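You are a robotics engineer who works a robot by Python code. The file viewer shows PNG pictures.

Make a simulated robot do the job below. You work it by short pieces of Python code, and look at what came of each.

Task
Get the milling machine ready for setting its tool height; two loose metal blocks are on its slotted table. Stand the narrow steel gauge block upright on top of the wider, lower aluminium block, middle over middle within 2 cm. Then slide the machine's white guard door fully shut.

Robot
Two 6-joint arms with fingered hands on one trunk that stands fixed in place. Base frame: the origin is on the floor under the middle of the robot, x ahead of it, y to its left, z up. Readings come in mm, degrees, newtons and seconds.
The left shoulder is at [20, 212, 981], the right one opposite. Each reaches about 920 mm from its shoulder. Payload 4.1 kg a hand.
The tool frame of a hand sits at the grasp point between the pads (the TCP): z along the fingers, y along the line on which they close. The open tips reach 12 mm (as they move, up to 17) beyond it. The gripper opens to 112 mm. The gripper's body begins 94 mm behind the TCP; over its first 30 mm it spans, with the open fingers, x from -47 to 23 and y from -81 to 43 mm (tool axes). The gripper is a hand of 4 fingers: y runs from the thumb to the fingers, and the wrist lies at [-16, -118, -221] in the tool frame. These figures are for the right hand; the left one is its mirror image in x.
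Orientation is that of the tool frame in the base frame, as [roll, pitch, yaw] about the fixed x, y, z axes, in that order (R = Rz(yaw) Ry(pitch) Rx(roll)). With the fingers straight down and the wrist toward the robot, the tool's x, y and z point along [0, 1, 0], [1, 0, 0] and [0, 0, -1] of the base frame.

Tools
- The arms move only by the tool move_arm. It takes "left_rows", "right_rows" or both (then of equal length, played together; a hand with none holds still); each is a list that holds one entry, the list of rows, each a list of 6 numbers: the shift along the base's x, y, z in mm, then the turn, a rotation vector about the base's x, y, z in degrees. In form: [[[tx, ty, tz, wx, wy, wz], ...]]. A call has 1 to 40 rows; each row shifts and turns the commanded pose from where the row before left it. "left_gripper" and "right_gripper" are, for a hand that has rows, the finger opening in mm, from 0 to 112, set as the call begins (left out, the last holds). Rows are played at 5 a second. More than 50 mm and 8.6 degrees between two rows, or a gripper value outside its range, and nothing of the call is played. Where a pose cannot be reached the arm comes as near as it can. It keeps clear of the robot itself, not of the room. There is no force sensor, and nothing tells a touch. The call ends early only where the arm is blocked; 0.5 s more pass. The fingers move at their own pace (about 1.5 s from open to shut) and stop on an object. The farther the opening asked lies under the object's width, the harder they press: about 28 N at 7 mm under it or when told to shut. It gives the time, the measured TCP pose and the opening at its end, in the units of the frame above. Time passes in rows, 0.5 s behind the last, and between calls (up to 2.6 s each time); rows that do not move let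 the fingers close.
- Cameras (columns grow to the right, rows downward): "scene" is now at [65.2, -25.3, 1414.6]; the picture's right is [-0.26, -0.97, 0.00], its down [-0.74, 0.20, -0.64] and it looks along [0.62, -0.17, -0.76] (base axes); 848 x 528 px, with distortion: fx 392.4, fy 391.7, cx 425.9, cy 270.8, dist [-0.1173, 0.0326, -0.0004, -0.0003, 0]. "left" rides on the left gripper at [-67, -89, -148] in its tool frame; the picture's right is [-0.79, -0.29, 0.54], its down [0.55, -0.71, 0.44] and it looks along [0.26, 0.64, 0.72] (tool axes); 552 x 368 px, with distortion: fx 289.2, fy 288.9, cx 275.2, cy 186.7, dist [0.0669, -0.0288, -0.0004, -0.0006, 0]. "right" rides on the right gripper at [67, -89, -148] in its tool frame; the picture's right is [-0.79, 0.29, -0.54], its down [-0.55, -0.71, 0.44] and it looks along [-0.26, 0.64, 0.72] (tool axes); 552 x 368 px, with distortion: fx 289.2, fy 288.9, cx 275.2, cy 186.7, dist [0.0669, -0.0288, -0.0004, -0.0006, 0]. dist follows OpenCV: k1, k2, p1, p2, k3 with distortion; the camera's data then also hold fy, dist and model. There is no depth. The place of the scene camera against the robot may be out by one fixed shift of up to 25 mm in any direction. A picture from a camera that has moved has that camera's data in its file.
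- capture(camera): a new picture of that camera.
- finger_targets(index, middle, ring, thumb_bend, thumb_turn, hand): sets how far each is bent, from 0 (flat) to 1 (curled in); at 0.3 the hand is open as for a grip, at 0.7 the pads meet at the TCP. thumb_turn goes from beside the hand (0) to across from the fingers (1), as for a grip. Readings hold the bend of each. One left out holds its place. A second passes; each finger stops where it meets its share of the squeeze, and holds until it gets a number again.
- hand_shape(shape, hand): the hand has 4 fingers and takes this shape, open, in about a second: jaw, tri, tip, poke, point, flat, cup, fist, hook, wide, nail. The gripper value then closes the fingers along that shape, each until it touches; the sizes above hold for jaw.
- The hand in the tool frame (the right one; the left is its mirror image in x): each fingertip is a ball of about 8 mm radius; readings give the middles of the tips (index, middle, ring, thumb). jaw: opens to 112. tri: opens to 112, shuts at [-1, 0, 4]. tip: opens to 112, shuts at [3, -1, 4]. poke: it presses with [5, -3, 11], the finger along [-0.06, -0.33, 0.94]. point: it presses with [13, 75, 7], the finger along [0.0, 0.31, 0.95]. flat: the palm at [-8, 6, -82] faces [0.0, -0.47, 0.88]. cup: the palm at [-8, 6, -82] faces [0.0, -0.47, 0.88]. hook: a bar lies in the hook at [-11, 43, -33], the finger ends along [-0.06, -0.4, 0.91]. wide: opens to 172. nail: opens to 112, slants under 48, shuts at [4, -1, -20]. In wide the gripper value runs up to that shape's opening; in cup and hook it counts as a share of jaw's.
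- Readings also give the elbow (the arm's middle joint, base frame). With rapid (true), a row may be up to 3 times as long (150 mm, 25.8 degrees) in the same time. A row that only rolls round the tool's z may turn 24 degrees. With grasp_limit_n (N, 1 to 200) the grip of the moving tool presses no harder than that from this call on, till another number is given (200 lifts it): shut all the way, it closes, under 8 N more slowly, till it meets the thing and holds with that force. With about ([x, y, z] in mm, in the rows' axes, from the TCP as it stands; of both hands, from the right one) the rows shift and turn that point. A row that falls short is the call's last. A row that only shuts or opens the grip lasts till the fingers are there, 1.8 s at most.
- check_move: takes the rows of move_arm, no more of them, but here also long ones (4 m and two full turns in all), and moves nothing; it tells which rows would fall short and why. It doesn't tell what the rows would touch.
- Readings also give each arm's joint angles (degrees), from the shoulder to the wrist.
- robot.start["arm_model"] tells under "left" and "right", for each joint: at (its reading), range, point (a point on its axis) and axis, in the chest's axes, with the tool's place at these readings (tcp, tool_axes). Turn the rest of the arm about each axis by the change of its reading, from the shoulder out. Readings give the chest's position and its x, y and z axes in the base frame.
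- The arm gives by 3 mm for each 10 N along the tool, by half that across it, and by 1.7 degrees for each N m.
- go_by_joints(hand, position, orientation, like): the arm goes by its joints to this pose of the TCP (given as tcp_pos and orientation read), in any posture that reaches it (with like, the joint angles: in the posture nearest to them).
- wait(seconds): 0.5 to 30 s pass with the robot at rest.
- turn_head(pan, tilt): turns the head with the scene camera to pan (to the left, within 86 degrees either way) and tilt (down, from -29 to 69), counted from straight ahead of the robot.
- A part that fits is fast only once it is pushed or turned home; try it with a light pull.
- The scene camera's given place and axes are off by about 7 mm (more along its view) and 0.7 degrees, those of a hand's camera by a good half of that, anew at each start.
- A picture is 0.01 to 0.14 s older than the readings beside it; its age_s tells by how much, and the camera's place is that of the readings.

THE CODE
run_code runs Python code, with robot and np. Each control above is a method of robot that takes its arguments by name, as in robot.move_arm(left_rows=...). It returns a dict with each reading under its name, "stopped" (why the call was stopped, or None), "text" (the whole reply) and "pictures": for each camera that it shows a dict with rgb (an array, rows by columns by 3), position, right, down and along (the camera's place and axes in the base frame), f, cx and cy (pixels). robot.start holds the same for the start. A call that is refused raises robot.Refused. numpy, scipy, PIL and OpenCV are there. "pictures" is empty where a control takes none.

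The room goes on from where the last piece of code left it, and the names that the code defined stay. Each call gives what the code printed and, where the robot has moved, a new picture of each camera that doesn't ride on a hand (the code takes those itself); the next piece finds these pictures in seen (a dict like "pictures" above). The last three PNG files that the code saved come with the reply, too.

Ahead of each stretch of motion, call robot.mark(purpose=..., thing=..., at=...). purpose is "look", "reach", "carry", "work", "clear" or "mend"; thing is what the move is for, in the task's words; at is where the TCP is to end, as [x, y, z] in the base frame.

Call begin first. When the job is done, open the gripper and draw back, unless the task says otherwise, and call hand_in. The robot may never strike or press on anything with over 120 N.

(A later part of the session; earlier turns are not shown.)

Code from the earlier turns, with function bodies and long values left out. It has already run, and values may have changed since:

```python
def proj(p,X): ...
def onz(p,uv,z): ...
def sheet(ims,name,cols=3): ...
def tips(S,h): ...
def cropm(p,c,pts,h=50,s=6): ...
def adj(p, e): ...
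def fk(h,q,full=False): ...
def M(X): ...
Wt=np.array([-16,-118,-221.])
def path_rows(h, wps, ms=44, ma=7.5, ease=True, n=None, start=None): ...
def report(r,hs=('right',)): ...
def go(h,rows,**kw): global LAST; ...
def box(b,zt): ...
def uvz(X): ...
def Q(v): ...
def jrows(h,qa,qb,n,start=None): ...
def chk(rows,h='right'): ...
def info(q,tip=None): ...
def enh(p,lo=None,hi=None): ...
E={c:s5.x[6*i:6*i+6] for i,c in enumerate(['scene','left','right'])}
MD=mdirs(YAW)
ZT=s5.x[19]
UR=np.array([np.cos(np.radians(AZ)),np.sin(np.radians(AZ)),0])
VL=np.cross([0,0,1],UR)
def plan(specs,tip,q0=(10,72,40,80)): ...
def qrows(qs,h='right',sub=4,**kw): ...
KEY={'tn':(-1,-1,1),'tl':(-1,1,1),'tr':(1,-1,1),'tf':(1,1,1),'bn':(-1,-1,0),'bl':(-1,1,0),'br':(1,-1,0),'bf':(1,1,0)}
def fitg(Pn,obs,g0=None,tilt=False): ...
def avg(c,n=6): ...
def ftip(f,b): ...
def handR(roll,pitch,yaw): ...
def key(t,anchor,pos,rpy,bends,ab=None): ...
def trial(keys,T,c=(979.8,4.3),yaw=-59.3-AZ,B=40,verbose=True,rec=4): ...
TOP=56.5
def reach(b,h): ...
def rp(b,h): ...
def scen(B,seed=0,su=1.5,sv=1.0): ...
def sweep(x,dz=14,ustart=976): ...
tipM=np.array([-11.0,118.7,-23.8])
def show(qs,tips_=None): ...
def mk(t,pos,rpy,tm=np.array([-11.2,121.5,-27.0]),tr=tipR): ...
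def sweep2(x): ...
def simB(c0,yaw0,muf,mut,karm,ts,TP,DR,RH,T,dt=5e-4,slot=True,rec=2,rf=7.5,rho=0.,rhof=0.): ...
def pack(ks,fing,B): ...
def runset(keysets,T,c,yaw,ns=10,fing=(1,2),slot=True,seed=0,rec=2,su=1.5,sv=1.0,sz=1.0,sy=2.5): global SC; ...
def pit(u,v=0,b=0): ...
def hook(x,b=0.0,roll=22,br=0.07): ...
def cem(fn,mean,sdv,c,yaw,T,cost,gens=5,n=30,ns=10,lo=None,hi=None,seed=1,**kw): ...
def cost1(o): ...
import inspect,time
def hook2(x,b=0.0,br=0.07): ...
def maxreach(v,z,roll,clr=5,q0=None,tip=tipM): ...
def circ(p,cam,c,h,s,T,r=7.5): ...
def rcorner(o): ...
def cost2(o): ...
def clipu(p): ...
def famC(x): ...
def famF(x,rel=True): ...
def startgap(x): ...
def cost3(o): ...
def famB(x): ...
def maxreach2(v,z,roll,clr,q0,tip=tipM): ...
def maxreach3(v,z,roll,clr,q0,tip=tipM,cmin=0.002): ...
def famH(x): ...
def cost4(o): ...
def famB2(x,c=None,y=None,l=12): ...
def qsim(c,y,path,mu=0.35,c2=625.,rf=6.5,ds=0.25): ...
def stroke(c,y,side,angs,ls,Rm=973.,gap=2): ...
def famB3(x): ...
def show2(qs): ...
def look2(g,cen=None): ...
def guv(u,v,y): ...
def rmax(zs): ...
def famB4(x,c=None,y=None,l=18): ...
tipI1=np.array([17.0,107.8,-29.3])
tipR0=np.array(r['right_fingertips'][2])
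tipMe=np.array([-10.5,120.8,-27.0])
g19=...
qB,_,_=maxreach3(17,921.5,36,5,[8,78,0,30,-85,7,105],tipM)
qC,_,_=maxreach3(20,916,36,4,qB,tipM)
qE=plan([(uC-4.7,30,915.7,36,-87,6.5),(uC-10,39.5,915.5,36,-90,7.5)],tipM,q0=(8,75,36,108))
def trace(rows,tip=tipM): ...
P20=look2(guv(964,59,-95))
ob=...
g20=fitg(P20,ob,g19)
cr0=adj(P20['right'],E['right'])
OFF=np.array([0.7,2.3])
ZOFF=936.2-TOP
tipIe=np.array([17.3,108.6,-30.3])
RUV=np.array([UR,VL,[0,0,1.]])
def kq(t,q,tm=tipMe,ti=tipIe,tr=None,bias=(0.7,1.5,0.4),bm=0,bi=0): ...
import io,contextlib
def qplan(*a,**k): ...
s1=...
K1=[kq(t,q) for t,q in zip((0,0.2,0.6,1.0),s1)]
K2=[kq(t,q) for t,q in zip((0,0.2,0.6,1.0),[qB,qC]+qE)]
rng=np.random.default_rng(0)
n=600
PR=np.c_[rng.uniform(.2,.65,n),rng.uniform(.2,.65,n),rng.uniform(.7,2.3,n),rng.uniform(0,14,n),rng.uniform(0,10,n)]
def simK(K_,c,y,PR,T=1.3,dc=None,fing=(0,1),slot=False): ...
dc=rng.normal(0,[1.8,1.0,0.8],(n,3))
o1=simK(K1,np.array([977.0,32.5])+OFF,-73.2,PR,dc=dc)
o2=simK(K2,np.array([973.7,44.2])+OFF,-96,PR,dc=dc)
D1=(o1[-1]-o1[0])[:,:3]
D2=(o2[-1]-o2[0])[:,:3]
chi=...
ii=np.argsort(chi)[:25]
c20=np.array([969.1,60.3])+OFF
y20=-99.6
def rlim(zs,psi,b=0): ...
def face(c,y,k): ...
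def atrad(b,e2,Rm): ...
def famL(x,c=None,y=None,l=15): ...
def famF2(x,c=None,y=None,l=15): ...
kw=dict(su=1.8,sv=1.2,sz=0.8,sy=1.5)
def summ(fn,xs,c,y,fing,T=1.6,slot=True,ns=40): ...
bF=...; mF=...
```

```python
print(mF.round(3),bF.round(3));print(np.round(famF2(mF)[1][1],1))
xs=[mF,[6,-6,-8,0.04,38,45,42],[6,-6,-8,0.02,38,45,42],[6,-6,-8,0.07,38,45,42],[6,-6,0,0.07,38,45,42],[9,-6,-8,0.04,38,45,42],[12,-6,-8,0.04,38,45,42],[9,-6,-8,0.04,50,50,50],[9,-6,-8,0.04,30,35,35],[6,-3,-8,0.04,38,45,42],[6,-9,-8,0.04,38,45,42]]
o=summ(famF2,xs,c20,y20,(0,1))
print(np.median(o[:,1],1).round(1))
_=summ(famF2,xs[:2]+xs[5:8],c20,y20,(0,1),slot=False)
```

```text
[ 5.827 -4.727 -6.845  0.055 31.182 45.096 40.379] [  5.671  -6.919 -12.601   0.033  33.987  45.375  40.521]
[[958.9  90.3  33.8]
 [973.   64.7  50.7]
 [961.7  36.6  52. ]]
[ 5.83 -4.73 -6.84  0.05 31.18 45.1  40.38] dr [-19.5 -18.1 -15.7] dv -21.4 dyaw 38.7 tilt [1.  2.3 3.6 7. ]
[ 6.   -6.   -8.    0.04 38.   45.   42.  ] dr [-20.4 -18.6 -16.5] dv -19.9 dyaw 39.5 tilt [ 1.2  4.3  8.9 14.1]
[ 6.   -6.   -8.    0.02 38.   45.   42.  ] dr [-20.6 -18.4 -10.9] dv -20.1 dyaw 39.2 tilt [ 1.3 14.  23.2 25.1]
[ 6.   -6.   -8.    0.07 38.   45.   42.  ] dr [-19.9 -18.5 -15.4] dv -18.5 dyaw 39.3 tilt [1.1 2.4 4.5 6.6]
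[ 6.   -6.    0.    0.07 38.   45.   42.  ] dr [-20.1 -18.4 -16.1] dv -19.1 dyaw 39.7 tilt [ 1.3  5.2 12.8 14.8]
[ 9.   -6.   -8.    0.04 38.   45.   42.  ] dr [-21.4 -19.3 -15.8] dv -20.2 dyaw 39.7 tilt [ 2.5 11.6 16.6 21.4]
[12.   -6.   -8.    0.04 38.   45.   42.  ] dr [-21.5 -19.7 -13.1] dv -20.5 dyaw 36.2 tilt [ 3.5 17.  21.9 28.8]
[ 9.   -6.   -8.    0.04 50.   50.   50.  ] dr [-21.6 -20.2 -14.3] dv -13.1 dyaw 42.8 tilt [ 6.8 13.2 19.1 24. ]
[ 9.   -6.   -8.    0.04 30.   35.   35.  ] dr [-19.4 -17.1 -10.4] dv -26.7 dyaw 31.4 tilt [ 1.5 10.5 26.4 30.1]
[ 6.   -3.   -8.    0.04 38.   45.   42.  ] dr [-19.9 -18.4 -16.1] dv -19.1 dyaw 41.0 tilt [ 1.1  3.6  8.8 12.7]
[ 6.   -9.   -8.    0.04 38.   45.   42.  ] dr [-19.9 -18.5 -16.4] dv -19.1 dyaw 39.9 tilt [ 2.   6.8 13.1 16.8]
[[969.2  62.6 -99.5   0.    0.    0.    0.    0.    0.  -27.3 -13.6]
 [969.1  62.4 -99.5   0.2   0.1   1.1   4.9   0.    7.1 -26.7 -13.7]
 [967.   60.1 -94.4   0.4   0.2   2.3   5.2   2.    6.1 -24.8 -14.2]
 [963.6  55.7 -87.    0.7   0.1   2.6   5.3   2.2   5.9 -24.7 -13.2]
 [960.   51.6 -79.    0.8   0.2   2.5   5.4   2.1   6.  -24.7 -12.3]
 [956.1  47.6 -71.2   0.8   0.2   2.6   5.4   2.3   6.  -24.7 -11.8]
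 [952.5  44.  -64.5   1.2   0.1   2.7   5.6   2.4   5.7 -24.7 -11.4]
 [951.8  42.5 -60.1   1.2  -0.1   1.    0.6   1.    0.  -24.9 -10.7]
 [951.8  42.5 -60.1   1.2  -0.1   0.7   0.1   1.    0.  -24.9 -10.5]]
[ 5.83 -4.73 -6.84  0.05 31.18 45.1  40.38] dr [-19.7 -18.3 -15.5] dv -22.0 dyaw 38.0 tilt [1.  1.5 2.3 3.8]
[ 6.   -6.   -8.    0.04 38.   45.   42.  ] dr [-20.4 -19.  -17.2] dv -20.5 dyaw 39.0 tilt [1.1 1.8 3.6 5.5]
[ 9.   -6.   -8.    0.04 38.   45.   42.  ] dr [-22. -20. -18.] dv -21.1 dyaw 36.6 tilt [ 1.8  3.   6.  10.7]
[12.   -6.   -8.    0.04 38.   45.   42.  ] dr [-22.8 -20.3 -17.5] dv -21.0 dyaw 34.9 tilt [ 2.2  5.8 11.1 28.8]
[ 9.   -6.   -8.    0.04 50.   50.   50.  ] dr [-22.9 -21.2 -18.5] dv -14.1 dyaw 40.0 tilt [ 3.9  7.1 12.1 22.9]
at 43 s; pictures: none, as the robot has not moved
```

```python
camT=np.array([67,-89,-148.]);tipIb=ftip('i',0.04)[0];print(tipIb)
def show3(qs,tm=tipM,ti=None):
    for q in qs:
        x,R=fk('right',q);print('   mid',uvz(x+R@tm).round(1),'ring',uvz(x+R@tipR0).round(1),'index',uvz(x+R@(tipIb if ti is None else ti)).round(1),'thumb',uvz(x+R@np.array([44.6,62.2,-52.6])).round(0),'cam',uvz(x+R@camT).round(0))
qs=plan([(961.5,34,924,35,-90,7.5),(962,35,940,28,-90,7.3),(967,52,947,8,-88,7.5),(971.5,65.5,946,-10,-85,8)],tipM,q0=(6,74,38,90));show3(qs,ti=tipI1)
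qP,_,_=maxreach3(63.5,925.5,-10,5,qs[-1],tipM);info(qP,tipM);show3([qP]);show3([qP],tipMe)
rows=qrows(qs,ms=16,ma=8);print(len(rows),chk(rows));trace(rows)
```

```text
[ 16.46       101.19544566 -21.10596986]
0.0 tip [961.5  34.  924. ] [  6.5  73.    0.   40.2 -90.    7.5 109.3] rpy [35.  15.4 -1.7] wrist [ 664.   42. 1006.] clr [25.5 22.3] c 0.018
0.0 tip [962.  35. 940.] [  6.8  71.4   0.   41.5 -90.    7.3 101.5] rpy [28.  14.3 -0.2] wrist [ 663.   35. 1016.] clr [35.8 29.8] c 0.019
0.0 tip [967.  52. 947.] [  7.1  73.1   0.   38.2 -88.    7.5  77.9] rpy [ 8.  12.   3.8] wrist [ 666.   31. 1011.] clr [31.1 29. ] c 0.015
0.0 tip [971.5  65.5 946. ] [  7.3  77.2   0.   31.  -85.    8.   55.8] rpy [-10.   10.    6.6] wrist [ 670.   30. 1000.] clr [20.  24.9] c 0.005
   mid [961.5  34.  924. ] ring [946.4  13.1 909.4] index [954.9  58.9 940.4] thumb [910.  90. 960.] cam [ 739.  129. 1003.]
   mid [962.  35. 940.] ring [948.4  11.7 927.8] index [953.7  61.2 953.3] thumb [907.  92. 969.] cam [ 733.  126. 1004.]
   mid [967.  52. 947.] ring [957.6  24.2 942.9] index [954.2  79.5 950.5] thumb [902. 106. 954.] cam [724. 122. 971.]
   mid [971.5  65.5 946. ] ring [965.2  36.8 950.1] index [955.8  91.1 940.5] thumb [902. 111. 933.] cam [721. 111. 937.]
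tip [972.2  63.5 925.5] [  6.5  80.3   0.   27.4 -84.   11.6  56.1] rpy [-10.   11.    3.7] wrist [670.  43. 985.] clr [ 5.  13.3] c 0.002
   mid [972.2  63.5 925.5] ring [964.6  35.2 929.8] index [956.2  87.4 910.1] thumb [905. 113. 914.] cam [725. 122. 921.]
   mid [972.4  64.7 929.2] ring [964.6  35.2 929.8] index [956.2  87.4 910.1] thumb [905. 113. 914.] cam [725. 122. 921.]
9 every row is in reach
right fingertips at the last pose, as now bent (base frame): [[975.0, -309.0, 942.0], [986.0, -337.0, 951.0], [973.0, -365.0, 950.0], [926.0, -279.0, 933.0]]
[961.4  35.1 922.3] [954.9  59.9 938.9]
[962.   34.7 936.6] [954.   60.7 950.6]
[963.7  38.9 942.5] [954.2  65.8 953.5]
[965.4  44.3 945.1] [954.5  71.7 952.9]
[966.7  49.9 946.7] [954.4  77.5 951.4]
[968.5  55.2 947.5] [955.   82.6 948.9]
[970.3  60.2 947.4] [955.7  86.9 945.4]
[971.2  63.8 946.6] [955.8  89.9 942.2]
[971.5  65.5 946. ] [955.8  91.1 940.5]
at 43 s; pictures: scene
```

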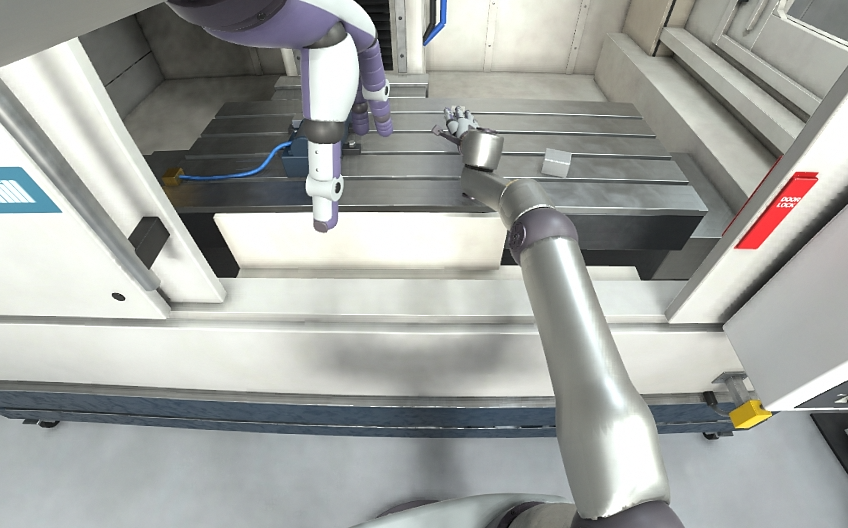

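```python
qs=plan([(961.5,34,924,35,-90,7.5),(962,35,940,28,-90,7.3),(967,52,947,8,-88,9.5),(972,67,944,-10,-84,13)],tipM,q0=(6,74,38,90));show3(qs[-1:])
rows=qrows(qs,ms=16,ma=8);print(len(rows),chk(rows))
robot.mark(purpose='reach',thing='steel gauge block',at=[float(v) for v in fk('right',qs[-1])[0].round(0)])
r=go('right',rows);QC=qs[-1]
r=robot.finger_targets(index=0.03,hand='right');LAST=r;report(r)
print(uvz(tips(r,'right')).round(1))
P21=look2(g20)
```

```text
0.0 tip [961.5  34.  924. ] [  6.5  73.    0.   40.2 -90.    7.5 109.3] rpy [35.  15.4 -1.7] wrist [ 664.   42. 1006.] clr [25.5 22.3] c 0.018
0.0 tip [962.  35. 940.] [  6.8  71.4   0.   41.5 -90.    7.3 101.5] rpy [28.  14.3 -0.2] wrist [ 663.   35. 1016.] clr [35.8 29.8] c 0.019
0.0 tip [967.  52. 947.] [  6.4  73.5   0.   37.6 -88.    9.5  78.8] rpy [ 8.  12.3  2.3] wrist [ 666.   39. 1013.] clr [32.3 29.5] c 0.018
0.0 tip [972.  67. 944.] [  5.5  78.9   0.   28.2 -84.   13.   56.5] rpy [-10.   10.6   3.1] wrist [ 669.   50. 1001.] clr [20.7 24.2] c 0.004
   mid [972.  67. 944.] ring [964.   38.8 948.2] index [956.3  91.1 928.5] thumb [905. 117. 932.] cam [725. 128. 937.]
8 every row is in reach
right fingertips at the last pose, as now bent (base frame): [[978.0, -308.0, 941.0], [987.0, -336.0, 949.0], [972.0, -363.0, 948.0], [930.0, -274.0, 931.0]]
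t 44.6 stopped None
right [894.8, -327.9, 865.6] [150.9, 10.0, 83.0] err [0.9 0.9 1. ] [0.  0.1 0.3] gap 42.7 bend [0.0, 0.0, 0.0, 0.71, 0.0] q [6.1, 77.6, 0.0, 31.1, -90.8, 12.2, 63.2]
  tips tool [[17.0, 106.8, -28.5], [-11.6, 119.3, -23.7], [-38.9, 109.7, -28.1], [44.6, 62.2, -52.6]] 
  tips base [[977.3, -307.7, 938.3], [987.1, -337.0, 945.1], [973.4, -362.5, 949.1], [930.3, -274.7, 932.9]]
t 45.5 stopped None
right [894.8, -327.8, 865.5] [150.9, 9.9, 82.9] err [0.9 1.  0.9] [0.1 0.1 0.2] gap 42.4 bend [0.01, 0.0, 0.0, 0.71, 0.0] q [6.1, 77.6, 0.0, 31.1, -90.8, 12.2, 63.4]
  tips tool [[17.5, 103.9, -24.3], [-11.6, 119.3, -23.7], [-38.9, 109.7, -28.1], [44.6, 62.2, -52.6]] 
  tips base [[976.8, -308.2, 933.2], [987.1, -337.2, 945.1], [973.3, -362.7, 948.9], [930.4, -274.8, 932.9]]
[[957.7  94.3 933.2]
 [973.5  67.9 945.1]
 [965.   40.2 948.9]
 [905.6 117.9 932.9]]
at 46 s; pictures: scene, z.png
```

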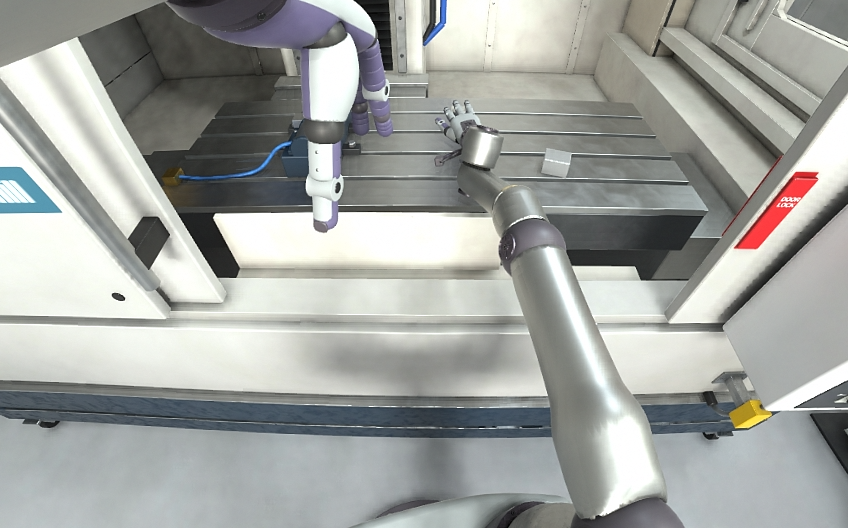

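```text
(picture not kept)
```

```python
tipIb=np.array(LAST['right_fingertips'][0])
qP0,_,_=maxreach3(65.3,933,-10,8,QC,tipM);info(qP0,tipM)
qP=plan([(971.6,63,925.7,-10,-84,13.5),(963.8,50.3,925.7,-10,-88,15),(953.6,39.3,925.7,-11,-93,17),(944,27.8,925.7,-12,-97,19)],tipM,q0=(6,76,34,60));show3([qP0]+qP)
def simPlan(qs,ts,c,y,fing=(0,1),ti=None,bi=0.03,tm=tipMe,ns=40,slots=(True,False),bm=0):
    K_=[kq(t,q,tm=tm,ti=tipIb if ti is None else ti,bi=bi,bm=bm) for t,q in zip(ts,qs)];T_=ts[-1]+0.2
    for sl in slots:
        o=runset([K_],T_,c,y,ns=ns,fing=fing,seed=5,rec=8,slot=sl,**kw);D=o[-1]-o[0];rr=np.hypot(o[-1][...,0],o[-1][...,1])-np.hypot(o[0][...,0],o[0][...,1])
        print('slot',sl,'dr',np.percentile(rr[0],[0,10,50,90,100]).round(1),'tilt',np.percentile(o[-1][0,:,3],[50,75,90,100]).round(1))
        if sl==slots[0]: print(np.median(o[:,0],1).round(1))
simPlan([qP0]+qP,[0,.2,.6,1,1.4],c20,y20,fing=(0,1,2))
```

```text
tip [972.8  65.3 933. ] [  6.4  80.2   0.   27.2 -85.1  11.3  57.1] rpy [-10.   10.3   3.9] wrist [670.  44. 988.] clr [ 8.  15.4] c 0.002
0.0 tip [971.6  63.  925.7] [  5.9  80.3   0.   27.5 -84.   13.5  56.8] rpy [-10.   11.5   2.4] wrist [670.  50. 988.] clr [ 7.8 14.3] c 0.003
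0.0 tip [963.8  50.3 925.7] [  6.3  74.2   0.   37.6 -88.   15.   61.8] rpy [-10.   15.    1.3] wrist [ 666.   43. 1006.] clr [25.6 24.4] c 0.028
0.0 tip [953.6  39.3 925.7] [  6.6  69.7   0.   45.3 -93.   17.   67.1] rpy [-11.   17.3  -0.3] wrist [ 659.   40. 1018.] clr [37.3 28.3] c 0.05
0.0 tip [944.   27.8 925.7] [  6.9  66.5   0.   50.8 -97.   19.   71.4] rpy [-12.   18.7  -2.2] wrist [ 652.   38. 1025.] clr [45.8 31.4] c 0.069
   mid [972.8  65.3 933. ] ring [965.2  37.  937.2] index [957.5  91.  921.3] thumb [905. 114. 921.] cam [725. 123. 925.]
   mid [971.6  63.  925.7] ring [963.3  34.9 930.1] index [956.7  89.1 914.3] thumb [905. 114. 915.] cam [725. 127. 923.]
   mid [963.8  50.3 925.7] ring [955.3  22.3 930.6] index [948.7  76.6 915.1] thumb [898. 102. 919.] cam [719. 119. 938.]
   mid [953.6  39.3 925.7] ring [944.6  11.6 931.5] index [938.7  65.8 915.3] thumb [888.  93. 920.] cam [711. 114. 946.]
   mid [944.   27.8 925.7] ring [934.5   0.5 932.1] index [929.6  54.5 915.2] thumb [880.  83. 921.] cam [704. 109. 951.]
slot True dr [-20.2 -18.8 -17.7 -15.4  -0. ] tilt [ 1.   4.7 12.6 15.2]
[[969.2  62.6 -99.5   0.    0.    0.    0.    0.    0.    0.  -27.4 -15.5]
 [969.   62.4 -99.5   0.2   0.2   1.1   5.3   0.    8.5   0.  -26.9 -15.8]
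 [967.6  60.7 -95.9   0.4   0.2   2.4   5.5   1.7   6.9   0.  -24.9 -16.3]
 [965.2  57.  -89.5   0.5   0.1   2.7   5.8   1.7   6.7   0.  -24.7 -14.9]
 [962.1  53.7 -81.9   0.8   0.2   2.6   5.9   1.8   6.7   0.  -24.7 -14. ]
 [958.8  50.1 -75.    0.8   0.2   2.5   5.8   1.7   6.7   0.  -24.7 -13.2]
 [955.9  46.8 -68.5   0.9   0.2   2.6   6.    2.2   6.6   0.  -24.7 -12.6]
 [953.   43.3 -62.4   1.    0.1   2.7   6.    2.4   6.3   0.  -24.7 -12.3]
 [952.9  43.2 -62.2   1.    0.1   2.6   6.    2.4   6.3   0.  -24.7 -12.3]]
slot False dr [-20.4 -18.9 -17.8 -15.3  -0. ] tilt [ 1.2  3.1  5.2 11.5]
at 46 s; pictures: none, as the robot has not moved
```

```python
rows=path_rows('right',[fk('right',qP0)],n=1)+path_rows('right',[fk('right',qP[0])],n=1,start=fk('right',qP0))+path_rows('right',jrows('right',qP[0],qP[1],4)+jrows('right',qP[1],qP[2],4),n=7,ease=False,start=fk('right',qP[0]))
print(chk(rows));trace(rows)
robot.mark(purpose='work',thing='steel gauge block: draw it within reach',at=[float(v) for v in fk('right',qP[2])[0].round(0)])
r=go('right',rows);QC=qP[2]
print(uvz(tips(r,'right')).round(1))
P22=look2(guv(958,47,-75))
```

```text
every row is in reach
right fingertips at the last pose, as now bent (base frame): [[953.0, -332.0, 916.0], [963.0, -360.0, 926.0], [948.0, -386.0, 931.0], [909.0, -295.0, 920.0]]
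[972.8  65.3 933. ] [958.4  91.7 927.6]
[971.6  63.  925.7] [957.7  89.7 920.5]
[970.2  59.8 925.6] [956.4  86.6 920.6]
[968.4  56.5 925.6] [954.6  83.4 920.8]
[966.1  53.2 925.6] [952.4  80.1 921.1]
[963.3  49.7 925.7] [949.7  76.7 921.3]
[960.4  46.2 925.5] [946.9  73.3 921.2]
[957.1  42.7 925.5] [943.8  69.8 921.2]
[953.6  39.3 925.7] [940.4  66.5 921.4]
t 47.8 stopped None
right [865.9, -344.6, 863.4] [156.4, 11.2, 80.9] err [3.6 2.2 5.8] [-0.6 -1.1  0.4] gap 41.7 bend [0.07, 0.0, 0.0, 0.71, 0.0] q [6.8, 69.5, 0.0, 45.7, -97.7, 16.3, 71.1]
  tips tool [[16.0, 98.9, -20.4], [-11.2, 120.7, -26.3], [-38.9, 109.7, -28.1], [44.6, 62.2, -52.6]] 
  tips base [[951.6, -331.0, 917.5], [965.2, -357.4, 936.6], [950.2, -383.0, 939.3], [910.6, -293.1, 926.4]]
[[937.5  67.  917.5]
 [956.   43.8 936.6]
 [946.3  15.7 939.3]
 [889.8  96.1 926.4]]
at 48 s; pictures: scene, z.png
```

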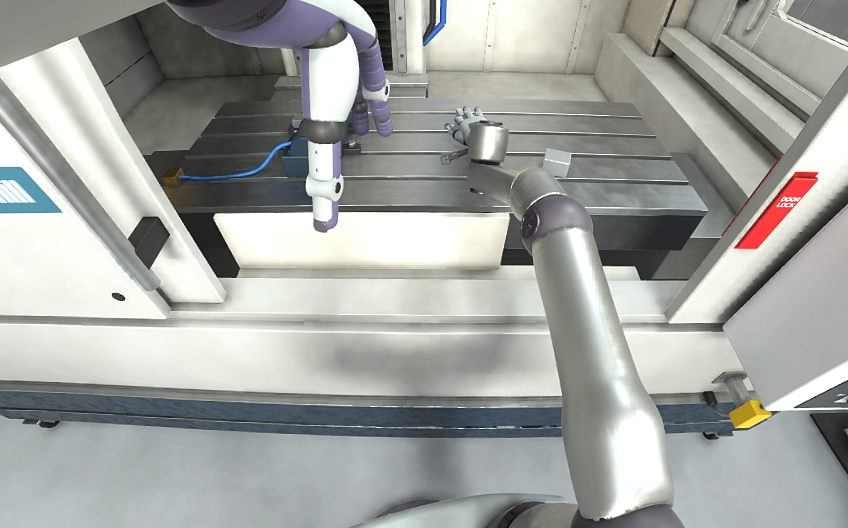

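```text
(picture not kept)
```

```python
ob={'right':{'bl':(277.6,137.2),'bn':(279.8,156.2),'br':(305.3,180)},'scene':{'tl':(455.8,108.2),'tn':(459,115)},'left':{'tl':(264.3,67),'tn':(270.6,68.8)}}
g22=fitg(P22,ob,guv(958,47,-75));_=fitg(P22,ob,g22,tilt=True)
print({k:M(box(g22,ZT)[KEY[k]]) for k in ('bn','br','bl','bf')})
cr0=adj(P22['right'],E['right']);Bp=np.array(list(box(g22,ZT).values()))
sheet([cropm(P22['right'],(295,155),proj(cr0,Bp),36,13)],'z.png',1)
```

```text
fit [ 969.7 -354.8  -89.5] uv [959.9  47.2] mach [1029.   -85.4] res [-0.4  0.6  0.3 -0.1  0.3  1.  -1.2 -0.4 -0.2 -1.2 -1.5  0.5 -1.1  0.4]
    {'tn': [939.4, 60.8, 932.2], 'tl': [973.2, 67.9, 932.2], 'tr': [946.6, 26.5, 932.2], 'tf': [980.4, 33.6, 932.2]}
fit [ 970.3 -355.6  -88.5   -0.2    0.2   -3. ] uv [960.7  46.6] mach [1029.8  -86. ] res [ 0.4 -0.4  0.   0.4 -0.4  1.  -0.8 -0.5  0.3 -0.7 -1.4  0.2 -0.5  0.4]
    {'tn': [938.7, 59.4, 931.1], 'tl': [972.3, 67.1, 933.0], 'tr': [946.5, 25.3, 931.1], 'tf': [980.1, 33.0, 932.9], 'bn': [941.3, 60.1, 881.5], 'bl': [974.8, 67.8, 883.4], 'br': [949.0, 26.0, 881.4], 'bf': [982.6, 33.7, 883.3]}
{'bn': array([1007.6,  -73.3,  882.5]), 'br': array([1017.2, -106.9,  882.5]), 'bl': array([1040.8,  -63.8,  882.5]), 'bf': array([1050.4,  -97.5,  882.5])}
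at 48 s; pictures: z.png
```

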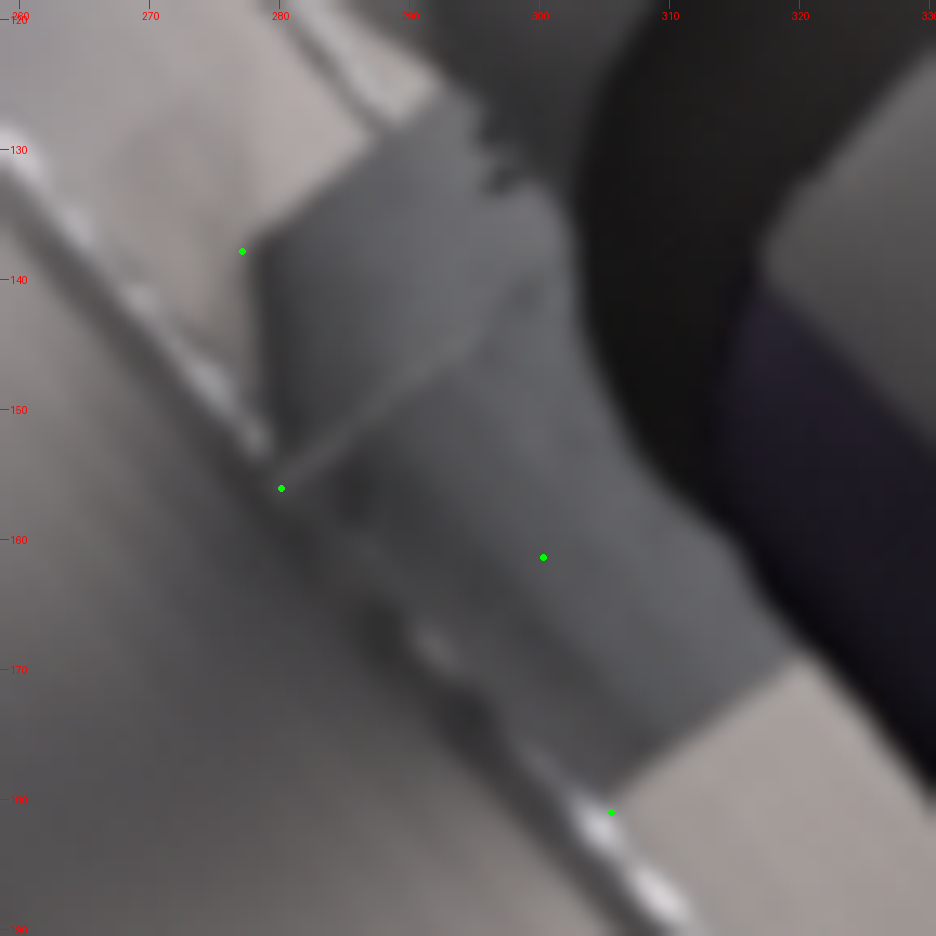

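```python
c22=np.array([960.2,47.])+OFF;y22=-77.7
def famF3(x,c=None,y=None,l=15):
    c=c22 if c is None else c;y=y22 if y is None else y
    dz,psi,roll,bi,a1,a2,a3,back=x;e1,e2=face(c,y,2);Rm=rlim(TOP,psi,0)-back;rp=(roll,10,psi+np.degrees(c[1]/c[0]))
    oi=key(0,'m',[0,0,0],rp,(bi,0,0))[1][0][:2];p0=atrad(c+e1*(17.5+7.5+2.5)-oi,e2,Rm);P_=[p0,p0-e1*2]
    for a in (a1,a2,a3):
        p=P_[-1]+l*np.array([-np.sin(np.radians(a)),-np.cos(np.radians(a))]);P_.append(p*min(1,Rm/np.hypot(*p)))
    K_=lambda t,p,z:key(t,'m',[*p,z],rp,(bi,0,0))
    return [K_(0,P_[0],TOP+1),K_(0.2,P_[1],TOP-dz),K_(0.55,P_[2],TOP-dz),K_(0.9,P_[3],TOP-dz),K_(1.25,P_[4],TOP-dz),K_(1.45,P_[4]+[0,1],TOP+4)]
def famA3(x,c=None,y=None,l=15):
    c=c22 if c is None else c;y=y22 if y is None else y
    dz,psi,roll,br,a1,a2,a3,back=x;e1,e2=face(c,y,0);Rm=rlim(TOP,psi,0)-back;rp=(roll,10,psi+np.degrees(c[1]/c[0]))
    oi=key(0,'m',[0,0,0],rp,(0,0,br))[1][2][:2];p0=atrad(c+e1*(17.5+7.5+2.5)-oi,e2,Rm);P_=[p0,p0-e1*2]
    for a in (a1,a2,a3):
        p=P_[-1]+l*np.array([-np.sin(np.radians(a)),np.cos(np.radians(a))]);P_.append(p*min(1,Rm/np.hypot(*p)))
    K_=lambda t,p,z:key(t,'m',[*p,z],rp,(0,0,br))
    return [K_(0,P_[0],TOP+1),K_(0.2,P_[1],TOP-dz),K_(0.55,P_[2],TOP-dz),K_(0.9,P_[3],TOP-dz),K_(1.25,P_[4],TOP-dz),K_(1.45,P_[4]+[0,1],TOP+4)]
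print(np.round(famF3([9,-3,-10,0.04,50,50,50,0])[1][1],1),np.round(famA3([9,-2,30,0,50,50,50,0])[1][1],1))
print('F');o=summ(famF3,[[dz,-3,-10,0.04,a,a,a,0] for dz in (5,9,14) for a in (35,45,55,65)],c22,y22,(0,1),ns=25)
print('A');o=summ(famA3,[[dz,-2,30,0,a,a,a,0] for dz in (5,9,14) for a in (40,50,60,70)],c22,y22,(1,2),ns=25)
```

```text
[[960.8  75.4  32. ]
 [975.   50.4  47.5]
 [964.4  22.2  50.4]] [[965.8  71.4  61.1]
 [974.6  45.8  47.5]
 [961.2  23.3  32.3]]
F
[  5.    -3.   -10.     0.04  35.    35.    35.     0.  ] dr [-20.2 -17.5 -11.6] dv -30.2 dyaw 16.1 tilt [ 0.6  1.3  3.6 22.6]
[  5.    -3.   -10.     0.04  45.    45.    45.     0.  ] dr [-18.9 -14.9 -10.4] dv -20.3 dyaw 21.7 tilt [ 0.7  3.7  4.8 13.8]
[  5.    -3.   -10.     0.04  55.    55.    55.     0.  ] dr [-16.4 -12.5  -7. ] dv -10.3 dyaw 25.4 tilt [ 1.1  6.6 12.5 18.3]
[  5.    -3.   -10.     0.04  65.    65.    65.     0.  ] dr [-9.5 -5.7 -1.7] dv -1.3 dyaw 14.7 tilt [ 1.6 14.6 19.6 22. ]
[  9.    -3.   -10.     0.04  35.    35.    35.     0.  ] dr [-22.2 -19.  -15.9] dv -30.9 dyaw 12.0 tilt [ 1.1  2.3  9.1 26.5]
[  9.    -3.   -10.     0.04  45.    45.    45.     0.  ] dr [-21.5 -17.3 -13.5] dv -22.0 dyaw 19.9 tilt [ 1.4  5.2 13.8 17.5]
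[  9.    -3.   -10.     0.04  55.    55.    55.     0.  ] dr [-17.1 -14.7 -11. ] dv -10.9 dyaw 25.8 tilt [ 7.  13.6 17.4 21.9]
[  9.    -3.   -10.     0.04  65.    65.    65.     0.  ] dr [-11.1  -7.3  -0.3] dv -0.3 dyaw 19.5 tilt [13.4 20.7 24.4 29.2]
[ 14.    -3.   -10.     0.04  35.    35.    35.     0.  ] dr [-22.8 -19.7 -14.3] dv -30.7 dyaw 10.6 tilt [ 1.6  4.8 13.5 28.9]
[ 14.    -3.   -10.     0.04  45.    45.    45.     0.  ] dr [-23.1 -17.7 -12.2] dv -22.0 dyaw 20.0 tilt [ 2.1 13.  15.5 19.6]
[ 14.    -3.   -10.     0.04  55.    55.    55.     0.  ] dr [-17.1 -14.4 -11.6] dv -10.5 dyaw 28.5 tilt [11.1 17.1 19.3 23.2]
[ 14.    -3.   -10.     0.04  65.    65.    65.     0.  ] dr [-12.4  -7.    2.6] dv 0.6 dyaw 21.6 tilt [16.6 23.9 30.4 32.3]
A
[ 5 -2 30  0 40 40 40  0] dr [-15.2 -14.1 -12.5] dv 29.6 dyaw -40.5 tilt [ 1.3  4.  11.6 23.8]
[ 5 -2 30  0 50 50 50  0] dr [-17.6 -15.9 -13.6] dv 21.5 dyaw -44.7 tilt [ 1.4  3.5 16.9 28.5]
[ 5 -2 30  0 60 60 60  0] dr [-18.6 -15.1 -11.9] dv 13.0 dyaw -40.4 tilt [ 3.  17.3 23.3 30.5]
[ 5 -2 30  0 70 70 70  0] dr [-17.2  -8.2   0.1] dv 5.3 dyaw -28.1 tilt [18.3 21.7 25.9 40.5]
[ 9 -2 30  0 40 40 40  0] dr [-17.3 -15.6 -14. ] dv 30.5 dyaw -34.9 tilt [ 1.9  9.8 16.6 27.6]
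[ 9 -2 30  0 50 50 50  0] dr [-18.2 -17.  -15.5] dv 22.3 dyaw -41.6 tilt [ 2.2 18.8 21.7 28.7]
[ 9 -2 30  0 60 60 60  0] dr [-18.6 -16.3 -11.3] dv 13.5 dyaw -42.7 tilt [14.5 22.4 25.  31.3]
[ 9 -2 30  0 70 70 70  0] dr [-19.   -5.7   7.9] dv 8.0 dyaw -28.7 tilt [22.2 27.2 30.1 38.6]
[14 -2 30  0 40 40 40  0] dr [-18.  -17.  -13.7] dv 31.0 dyaw -30.6 tilt [ 2.5 15.7 21.1 30. ]
[14 -2 30  0 50 50 50  0] dr [-19.1 -18.1 -16.1] dv 23.2 dyaw -40.6 tilt [ 3.2 20.6 22.6 30. ]
[14 -2 30  0 60 60 60  0] dr [-18.4 -15.5   0.5] dv 11.8 dyaw -42.1 tilt [20.2 23.1 27.1 31.9]
[14 -2 30  0 70 70 70  0] dr [-18.   -3.7  11.3] dv 7.6 dyaw -29.7 tilt [24.5 28.6 34.8 56.9]
at 48 s; pictures: none, as the robot has not moved
```

```python
qs=plan([(955.3,44.5,929,-11,-93,16.5),(956.5,49,936,-11,-92,16),(962,50,940,-10,-89,15)],tipM,q0=(6,70,44,66))
qH,_,_=maxreach3(50,939,-10,14,[7,79,0,28,-86,11,57],tipM);info(qH,tipM)
qH=plan([(972.6,50,939,-10,-85,12.5)],tipM,q0=(6,78,30,58))[0];qs.append(qH);show3(qs)
rows=qrows(qs,ms=9,ma=3);print(len(rows),chk(rows));trace(rows)
robot.mark(purpose='reach',thing='steel gauge block',at=[float(v) for v in fk('right',qs[-1])[0].round(0)])
r=go('right',rows);QC=qs[-1]
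print(uvz(tips(r,'right')).round(1))
P23=look2(g22)
```

```text
0.0 tip [955.3  44.5 929. ] [  6.4  70.2   0.   44.3 -93.   16.5  66.7] rpy [-11.   16.7   0.3] wrist [ 660.   43. 1018.] clr [37.2 28.9] c 0.048
0.0 tip [956.5  49.  936. ] [  6.1  70.2   0.   43.7 -92.   16.   65.4] rpy [-11.   16.1   1. ] wrist [ 660.   43. 1022.] clr [41.3 32.5] c 0.044
0.0 tip [962.  50. 940.] [  6.1  72.1   0.   39.8 -89.   15.   62.8] rpy [-10.   14.8   1.5] wrist [ 664.   42. 1019.] clr [38.5 32.5] c 0.033
tip [973.7  50.  939. ] [  7.   79.3   0.   27.5 -84.   11.6  56.1] rpy [-10.   10.2   2.9] wrist [670.  34. 994.] clr [14.  20.6] c 0.002
0.0 tip [972.6  50.  939. ] [  6.8  78.4   0.   29.1 -85.   12.5  57.5] rpy [-10.   11.    2.4] wrist [670.  37. 998.] clr [17.5 22.7] c 0.006
   mid [955.3  44.5 929. ] ring [946.6  16.8 934.7] index [940.3  70.8 918.4] thumb [890.  97. 923.] cam [712. 116. 947.]
   mid [956.5  49.  936. ] ring [948.1  21.2 941.6] index [941.3  75.2 925.3] thumb [890. 101. 929.] cam [712. 118. 952.]
   mid [962.  50. 940.] ring [953.6  22.  944.9] index [946.9  76.3 929.4] thumb [896. 102. 933.] cam [717. 118. 951.]
   mid [972.6  50.  939. ] ring [964.3  21.9 943.3] index [957.8  76.1 927.5] thumb [906. 101. 927.] cam [727. 114. 934.]
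6 every row is in reach
right fingertips at the last pose, as now bent (base frame): [[971.0, -327.0, 922.0], [984.0, -353.0, 942.0], [969.0, -379.0, 943.0], [928.0, -290.0, 927.0]]
[955.   43.6 928.4] [941.6  70.7 924. ]
[956.5  49.  936. ] [942.8  75.9 931.4]
[962.3  50.  940. ] [948.6  76.9 935.5]
[967.6  50.1 939.3] [953.8  77.  934.6]
[971.1  50.1 939.1] [957.3  76.8 933.9]
[972.6  50.  939. ] [958.8  76.7 933.7]
t 49.4 stopped None
right [890.4, -342.7, 860.5] [151.3, 10.0, 82.1] err [-0.3  1.7  0.3] [0.  0.1 0. ] gap 42.1 bend [0.03, 0.0, 0.0, 0.71, 0.0] q [7.0, 77.6, 0.0, 30.9, -89.1, 12.3, 61.5]
  tips tool [[16.8, 103.2, -24.3], [-10.6, 118.9, -25.1], [-38.9, 109.7, -28.1], [44.6, 62.2, -52.6]] 
  tips base [[972.5, -325.0, 927.4], [982.2, -352.1, 940.3], [968.9, -378.7, 943.4], [927.3, -290.1, 927.6]]
[[956.8  77.  927.4]
 [971.7  52.3 940.3]
 [963.9  23.6 943.4]
 [905.6 102.2 927.6]]
at 49 s; pictures: scene, z.png
```

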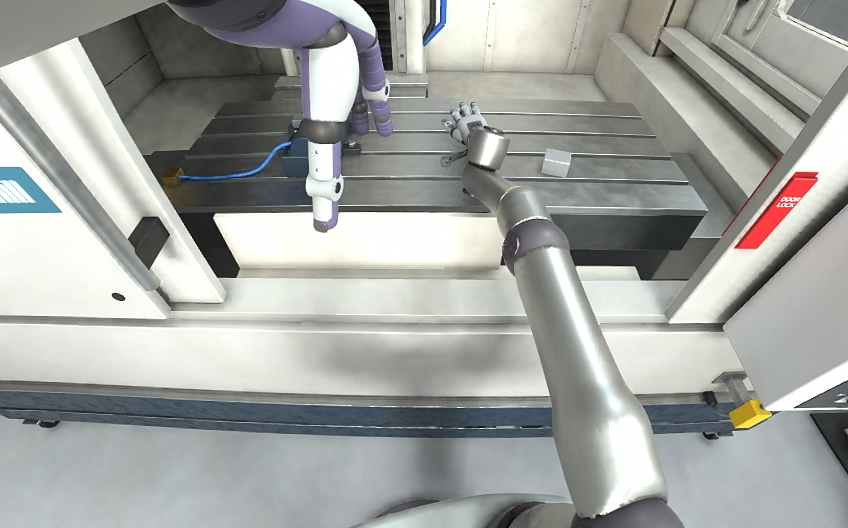

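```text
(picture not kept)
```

```python
tipIb=np.array(LAST['right_fingertips'][0]);c23=c22+[0.4,-0.4];y23=-77.5
qP=plan([(971.9,47.8,924.5,-10,-82,12.5),(964.2,34.9,924.5,-10,-87,14.5),(956,22.3,924.5,-10,-91,16.5),(947.8,9.7,924.5,-10,-95,18.5),(939.6,-2.9,924.5,-10,-98,20.5)],tipM,q0=(6,76,34,60));show3(qP)
simPlan([QC]+qP,[0,.2,.6,1,1.4,1.8],c23,y23,fing=(0,1,2))
```

```text
0.0 tip [971.9  47.8 924.5] [  7.   79.3   0.   28.5 -82.   12.5  54.4] rpy [-10.   11.9   2.6] wrist [670.  34. 988.] clr [ 9.8 17.1] c 0.004
0.0 tip [964.2  34.9 924.5] [  7.3  73.7   0.   37.8 -87.   14.5  60.6] rpy [-10.   15.1   0.9] wrist [ 666.   30. 1005.] clr [25.8 25.7] c 0.027
0.0 tip [956.   22.3 924.5] [  7.5  70.1   0.   43.9 -91.   16.5  65.9] rpy [-10.   17.1  -1.1] wrist [ 661.   27. 1015.] clr [35.6 28.4] c 0.045
0.0 tip [947.8   9.7 924.5] [  7.8  67.3   0.   48.8 -95.   18.5  71.3] rpy [-10.   18.3  -3.3] wrist [ 655.   26. 1022.] clr [42.  30.6] c 0.062
0.0 tip [939.6  -2.9 924.5] [  8.   65.1   0.   52.9 -98.   20.5  75.7] rpy [-10.   19.3  -5.5] wrist [ 650.   25. 1027.] clr [48.2 32.2] c 0.078
   mid [971.9  47.8 924.5] ring [963.7  19.7 928.9] index [956.3  73.  913. ] thumb [905.  98. 914.] cam [726. 111. 923.]
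   mid [964.2  34.9 924.5] ring [955.5   7.  929.5] index [948.7  60.6 913.8] thumb [898.  87. 918.] cam [720. 105. 937.]
   mid [956.   22.3 924.5] ring [946.5  -5.3 929.8] index [941.   48.5 914.3] thumb [892.  77. 920.] cam [715. 101. 945.]
   mid [947.8   9.7 924.5] ring [937.4 -17.5 930. ] index [933.6  36.5 914.7] thumb [886.  67. 921.] cam [711.  98. 951.]
   mid [939.6  -2.9 924.5] ring [928.2 -29.7 930.1] index [926.3  24.4 914.9] thumb [880.  56. 922.] cam [706.  94. 955.]
slot True dr [-25.8 -23.9 -21.4 -13.2 -10.3] tilt [ 1.5 21.9 36.8 45.5]
[[960.7  48.9 -77.4   0.    0.    0.    0.    0.    0.    0.  -27.8   3.6]
 [960.7  48.7 -77.4   0.3   0.3   1.3   6.6   0.    8.    0.  -25.9   1.5]
 [958.4  44.4 -75.3   0.5   0.3   2.9   6.7   2.    8.    0.  -24.8  -0.3]
 [954.5  37.2 -71.3   0.6   0.2   3.1   6.8   2.    8.    0.  -24.7  -0.2]
 [951.   30.3 -67.8   0.8   0.2   3.1   6.9   2.3   7.8   0.  -24.7  -0.2]
 [947.5  23.6 -64.2   1.1   0.2   3.1   7.    2.6   7.6   0.  -24.7  -0.1]
 [944.3  17.5 -61.1   1.3   0.2   3.2   7.2   2.8   7.5   0.  -24.7  -0.4]
 [941.4  12.1 -58.4   1.5   0.1   3.1   7.3   3.    7.2   0.  -24.6  -0.9]
 [940.8  11.1 -58.    1.5   0.    2.9   7.4   3.    7.2   0.  -24.6  -1. ]]
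slot False dr [-31.7 -26.4 -22.  -12.8 -10.5] tilt [ 1.1  2.  35.2 40.5]
at 49 s; pictures: none, as the robot has not moved
```

```python
rows=path_rows('right',jrows('right',QC,qP[0],2),n=2,ease=False)+path_rows('right',jrows('right',qP[0],qP[1],4)+jrows('right',qP[1],qP[2],4),n=6,ease=False,start=fk('right',qP[0]))
print(chk(rows));trace(rows)
robot.mark(purpose='work',thing='steel gauge block: draw it within reach',at=[float(v) for v in fk('right',qP[2])[0].round(0)])
r=go('right',rows);QC=qP[2]
print(uvz(tips(r,'right')).round(1))
P24=look2(guv(949,25,-66))
```

```text
every row is in reach
right fingertips at the last pose, as now bent (base frame): [[952.0, -349.0, 914.0], [962.0, -377.0, 925.0], [946.0, -403.0, 930.0], [909.0, -311.0, 919.0]]
[972.3  48.9 931.7] [958.4  75.6 926.6]
[971.9  47.8 924.5] [957.9  74.5 919.4]
[970.2  44.1 924.3] [956.4  70.9 919.5]
[968.1  40.4 924.3] [954.4  67.3 919.7]
[965.3  36.4 924.4] [951.8  63.5 920. ]
[962.5  32.  924.4] [949.2  59.2 920.1]
[959.5  27.2 924.3] [946.5  54.6 920.3]
[956.   22.3 924.5] [943.3  49.8 920.6]
t 51.6 stopped None
right [867.7, -359.9, 862.4] [156.0, 10.4, 80.2] err [5.7 1.2 6.4] [-0.8 -1.3  0.8] gap 42.3 bend [0.03, 0.0, 0.0, 0.71, 0.0] q [7.7, 70.2, 0.0, 43.3, -94.1, 15.5, 67.9]
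  tips tool [[15.2, 103.0, -24.1], [-10.9, 119.9, -24.7], [-38.9, 109.7, -28.1], [44.6, 62.2, -52.6]] 
  tips base [[955.3, -348.1, 922.5], [966.1, -374.7, 934.5], [950.8, -400.2, 938.6], [912.3, -309.7, 926.5]]
[[944.5  50.9 922.5]
 [960.3  27.  934.5]
 [950.4  -1.  938.6]
 [894.8  80.2 926.5]]
at 52 s; pictures: scene, z.png
```

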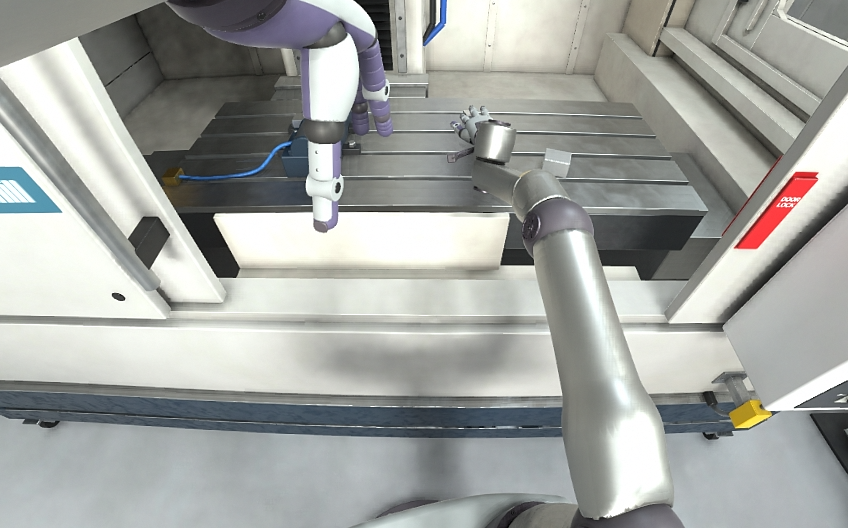

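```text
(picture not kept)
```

```python
ob={'right':{'bl':(277,145.6),'bn':(280.8,164.5),'br':(307.3,189.5)},'scene':{'tl':(463,109.8),'tn':(468.5,115.7)},'left':{'tl':(270,64)}}
g24=fitg(P24,ob,guv(952,27,-70));_=fitg(P24,ob,g24,tilt=True)
print({k:M(box(g24,ZT)[KEY[k]]) for k in ('bn','br','bl','bf')})
Ar=avg('right',16);cr0=adj(Ar,E['right']);Bp=np.array(list(box(g24,ZT).values()))
sl=[MD.T@np.array([x_,y_,ZT]) for x_ in (999,1014) for y_ in (-70,-80,-130,-140)]
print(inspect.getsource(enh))
sheet([cropm(Ar,(295,163),proj(cr0,np.vstack([Bp,sl])),36,13),cropm(enh(Ar),(295,163),[],36,13)],'z.png',2)
```

```text
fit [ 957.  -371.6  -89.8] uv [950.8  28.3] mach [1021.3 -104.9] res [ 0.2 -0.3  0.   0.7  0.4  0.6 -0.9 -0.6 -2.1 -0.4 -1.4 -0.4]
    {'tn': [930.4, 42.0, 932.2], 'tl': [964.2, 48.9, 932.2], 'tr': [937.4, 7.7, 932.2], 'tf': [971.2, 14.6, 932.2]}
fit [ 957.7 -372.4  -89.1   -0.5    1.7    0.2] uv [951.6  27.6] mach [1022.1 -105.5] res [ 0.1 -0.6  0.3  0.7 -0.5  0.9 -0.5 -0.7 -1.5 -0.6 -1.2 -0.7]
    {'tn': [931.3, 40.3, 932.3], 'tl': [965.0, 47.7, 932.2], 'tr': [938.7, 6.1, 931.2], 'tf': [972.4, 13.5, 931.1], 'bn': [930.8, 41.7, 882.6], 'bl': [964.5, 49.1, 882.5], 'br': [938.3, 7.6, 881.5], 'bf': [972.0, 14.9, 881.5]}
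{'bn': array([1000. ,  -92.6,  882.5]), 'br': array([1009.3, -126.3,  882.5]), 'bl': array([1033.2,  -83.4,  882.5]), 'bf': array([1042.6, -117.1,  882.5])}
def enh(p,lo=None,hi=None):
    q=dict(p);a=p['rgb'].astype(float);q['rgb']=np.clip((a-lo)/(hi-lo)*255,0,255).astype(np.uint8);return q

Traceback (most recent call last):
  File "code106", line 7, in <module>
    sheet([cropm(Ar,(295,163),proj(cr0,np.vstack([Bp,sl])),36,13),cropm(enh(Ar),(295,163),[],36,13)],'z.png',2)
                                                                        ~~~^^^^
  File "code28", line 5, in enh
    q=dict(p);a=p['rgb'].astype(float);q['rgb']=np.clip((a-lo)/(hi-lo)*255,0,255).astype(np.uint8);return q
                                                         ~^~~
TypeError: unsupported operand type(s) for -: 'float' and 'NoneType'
at 52 s; pictures: none, as the robot has not moved
```

```python
sheet([cropm(Ar,(295,163),proj(cr0,np.vstack([Bp,sl])),36,13),cropm(enh(Ar,40,130),(295,163),[],36,13)],'z.png',2)
print(M(cr0['position']))
```

```text
[782.1 -46.7 948. ]
at 52 s; pictures: z.png
```

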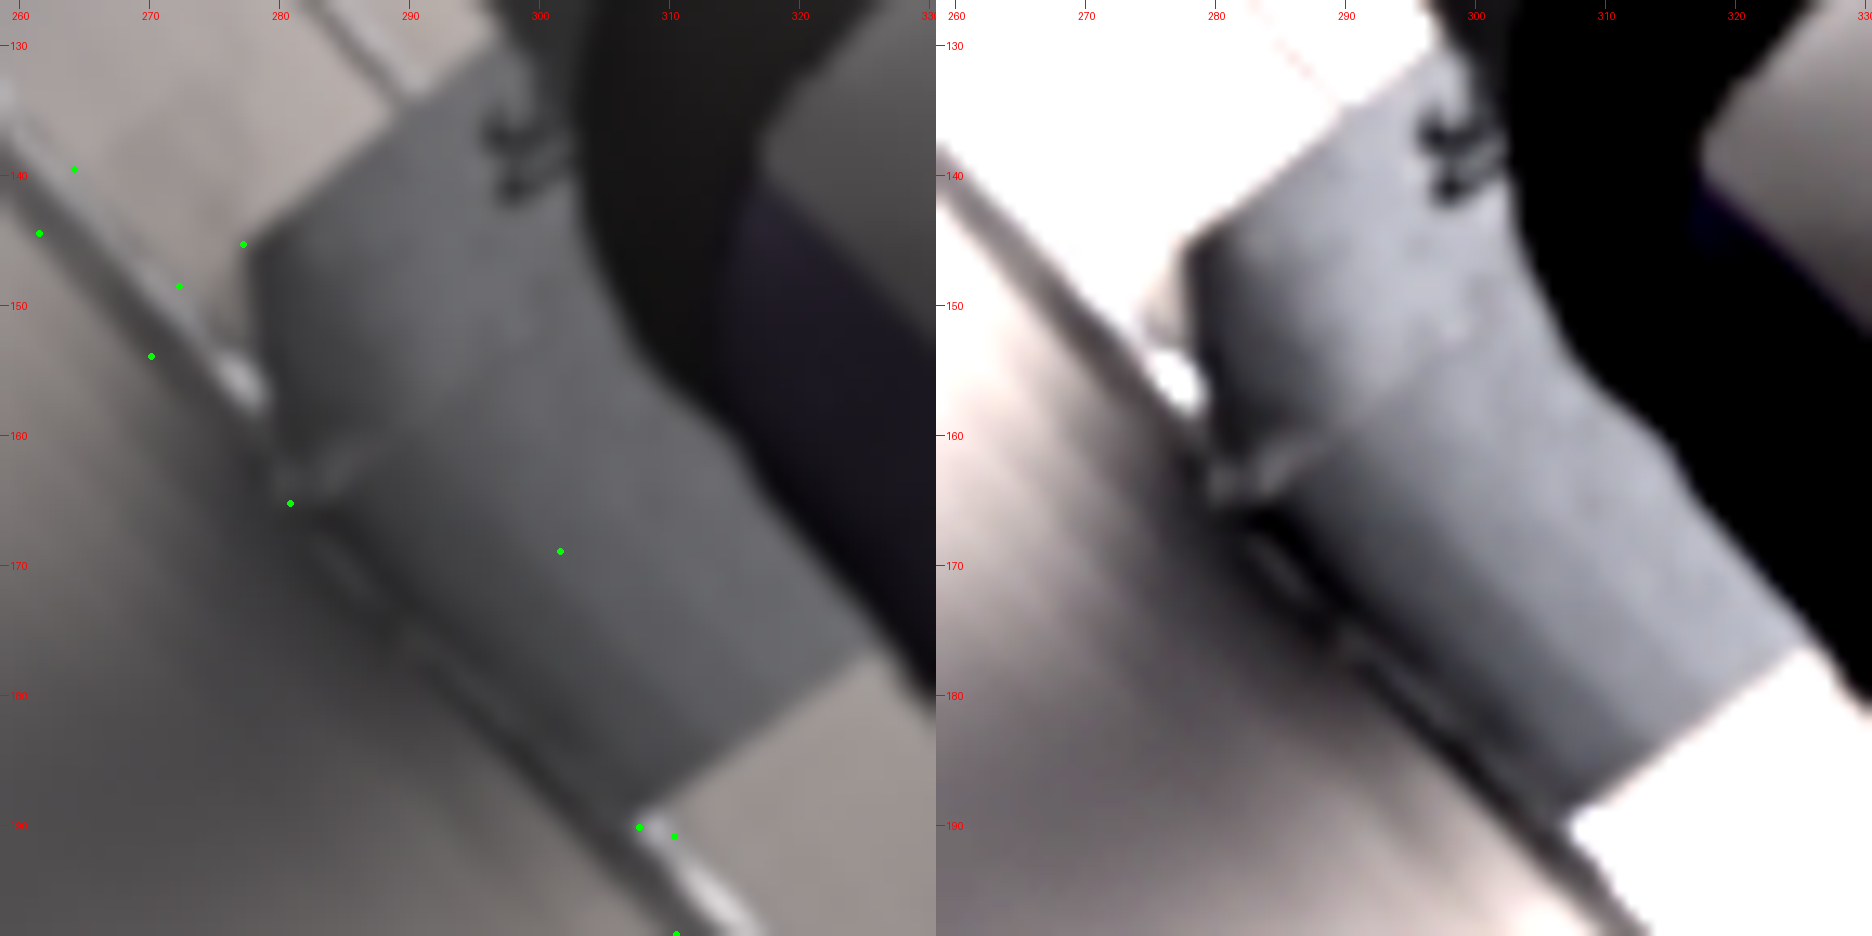

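```python
rows=qrows([qP[3]],n=3,ease=False)
robot.mark(purpose='work',thing='steel gauge block: draw it within reach',at=[float(v) for v in fk('right',qP[3])[0].round(0)])
r=go('right',rows);QC=qP[3]
print(uvz(tips(r,'right')).round(1))
P25=look2(guv(944,16,-78))
```

```text
t 52.7 stopped None
right [855.8, -365.0, 866.9] [156.9, 10.2, 78.4] err [5.  2.6 8.7] [-0.8 -1.6  1.1] gap 42.1 bend [0.05, 0.0, 0.0, 0.71, 0.0] q [8.1, 67.2, 0.0, 48.7, -99.7, 17.3, 74.8]
  tips tool [[15.9, 101.3, -20.8], [-10.9, 118.2, -22.5], [-38.9, 109.7, -28.1], [44.6, 62.2, -52.6]] 
  tips base [[944.3, -356.6, 922.0], [953.9, -384.0, 934.8], [938.6, -408.6, 941.6], [903.0, -316.7, 930.6]]
[[935.4  40.5 922. ]
 [950.2  15.5 934.8]
 [940.  -11.7 941.6]
 [887.1  71.4 930.6]]
at 53 s; pictures: scene, z.png
```

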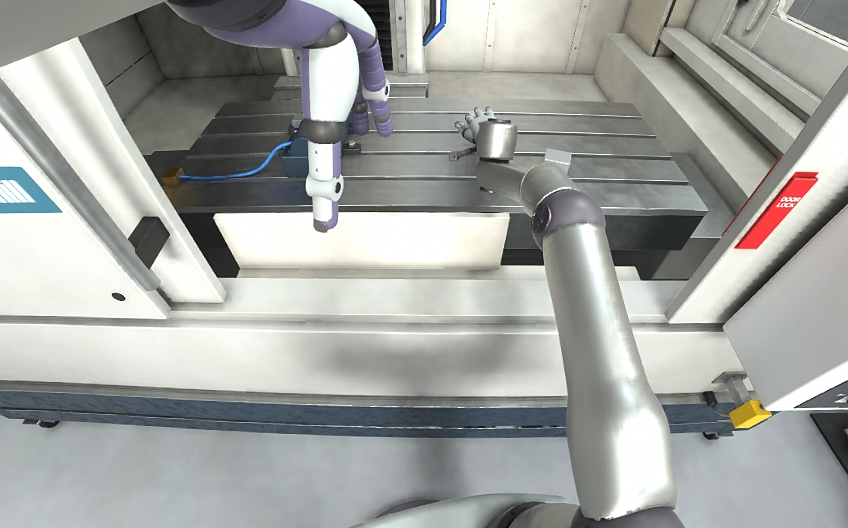

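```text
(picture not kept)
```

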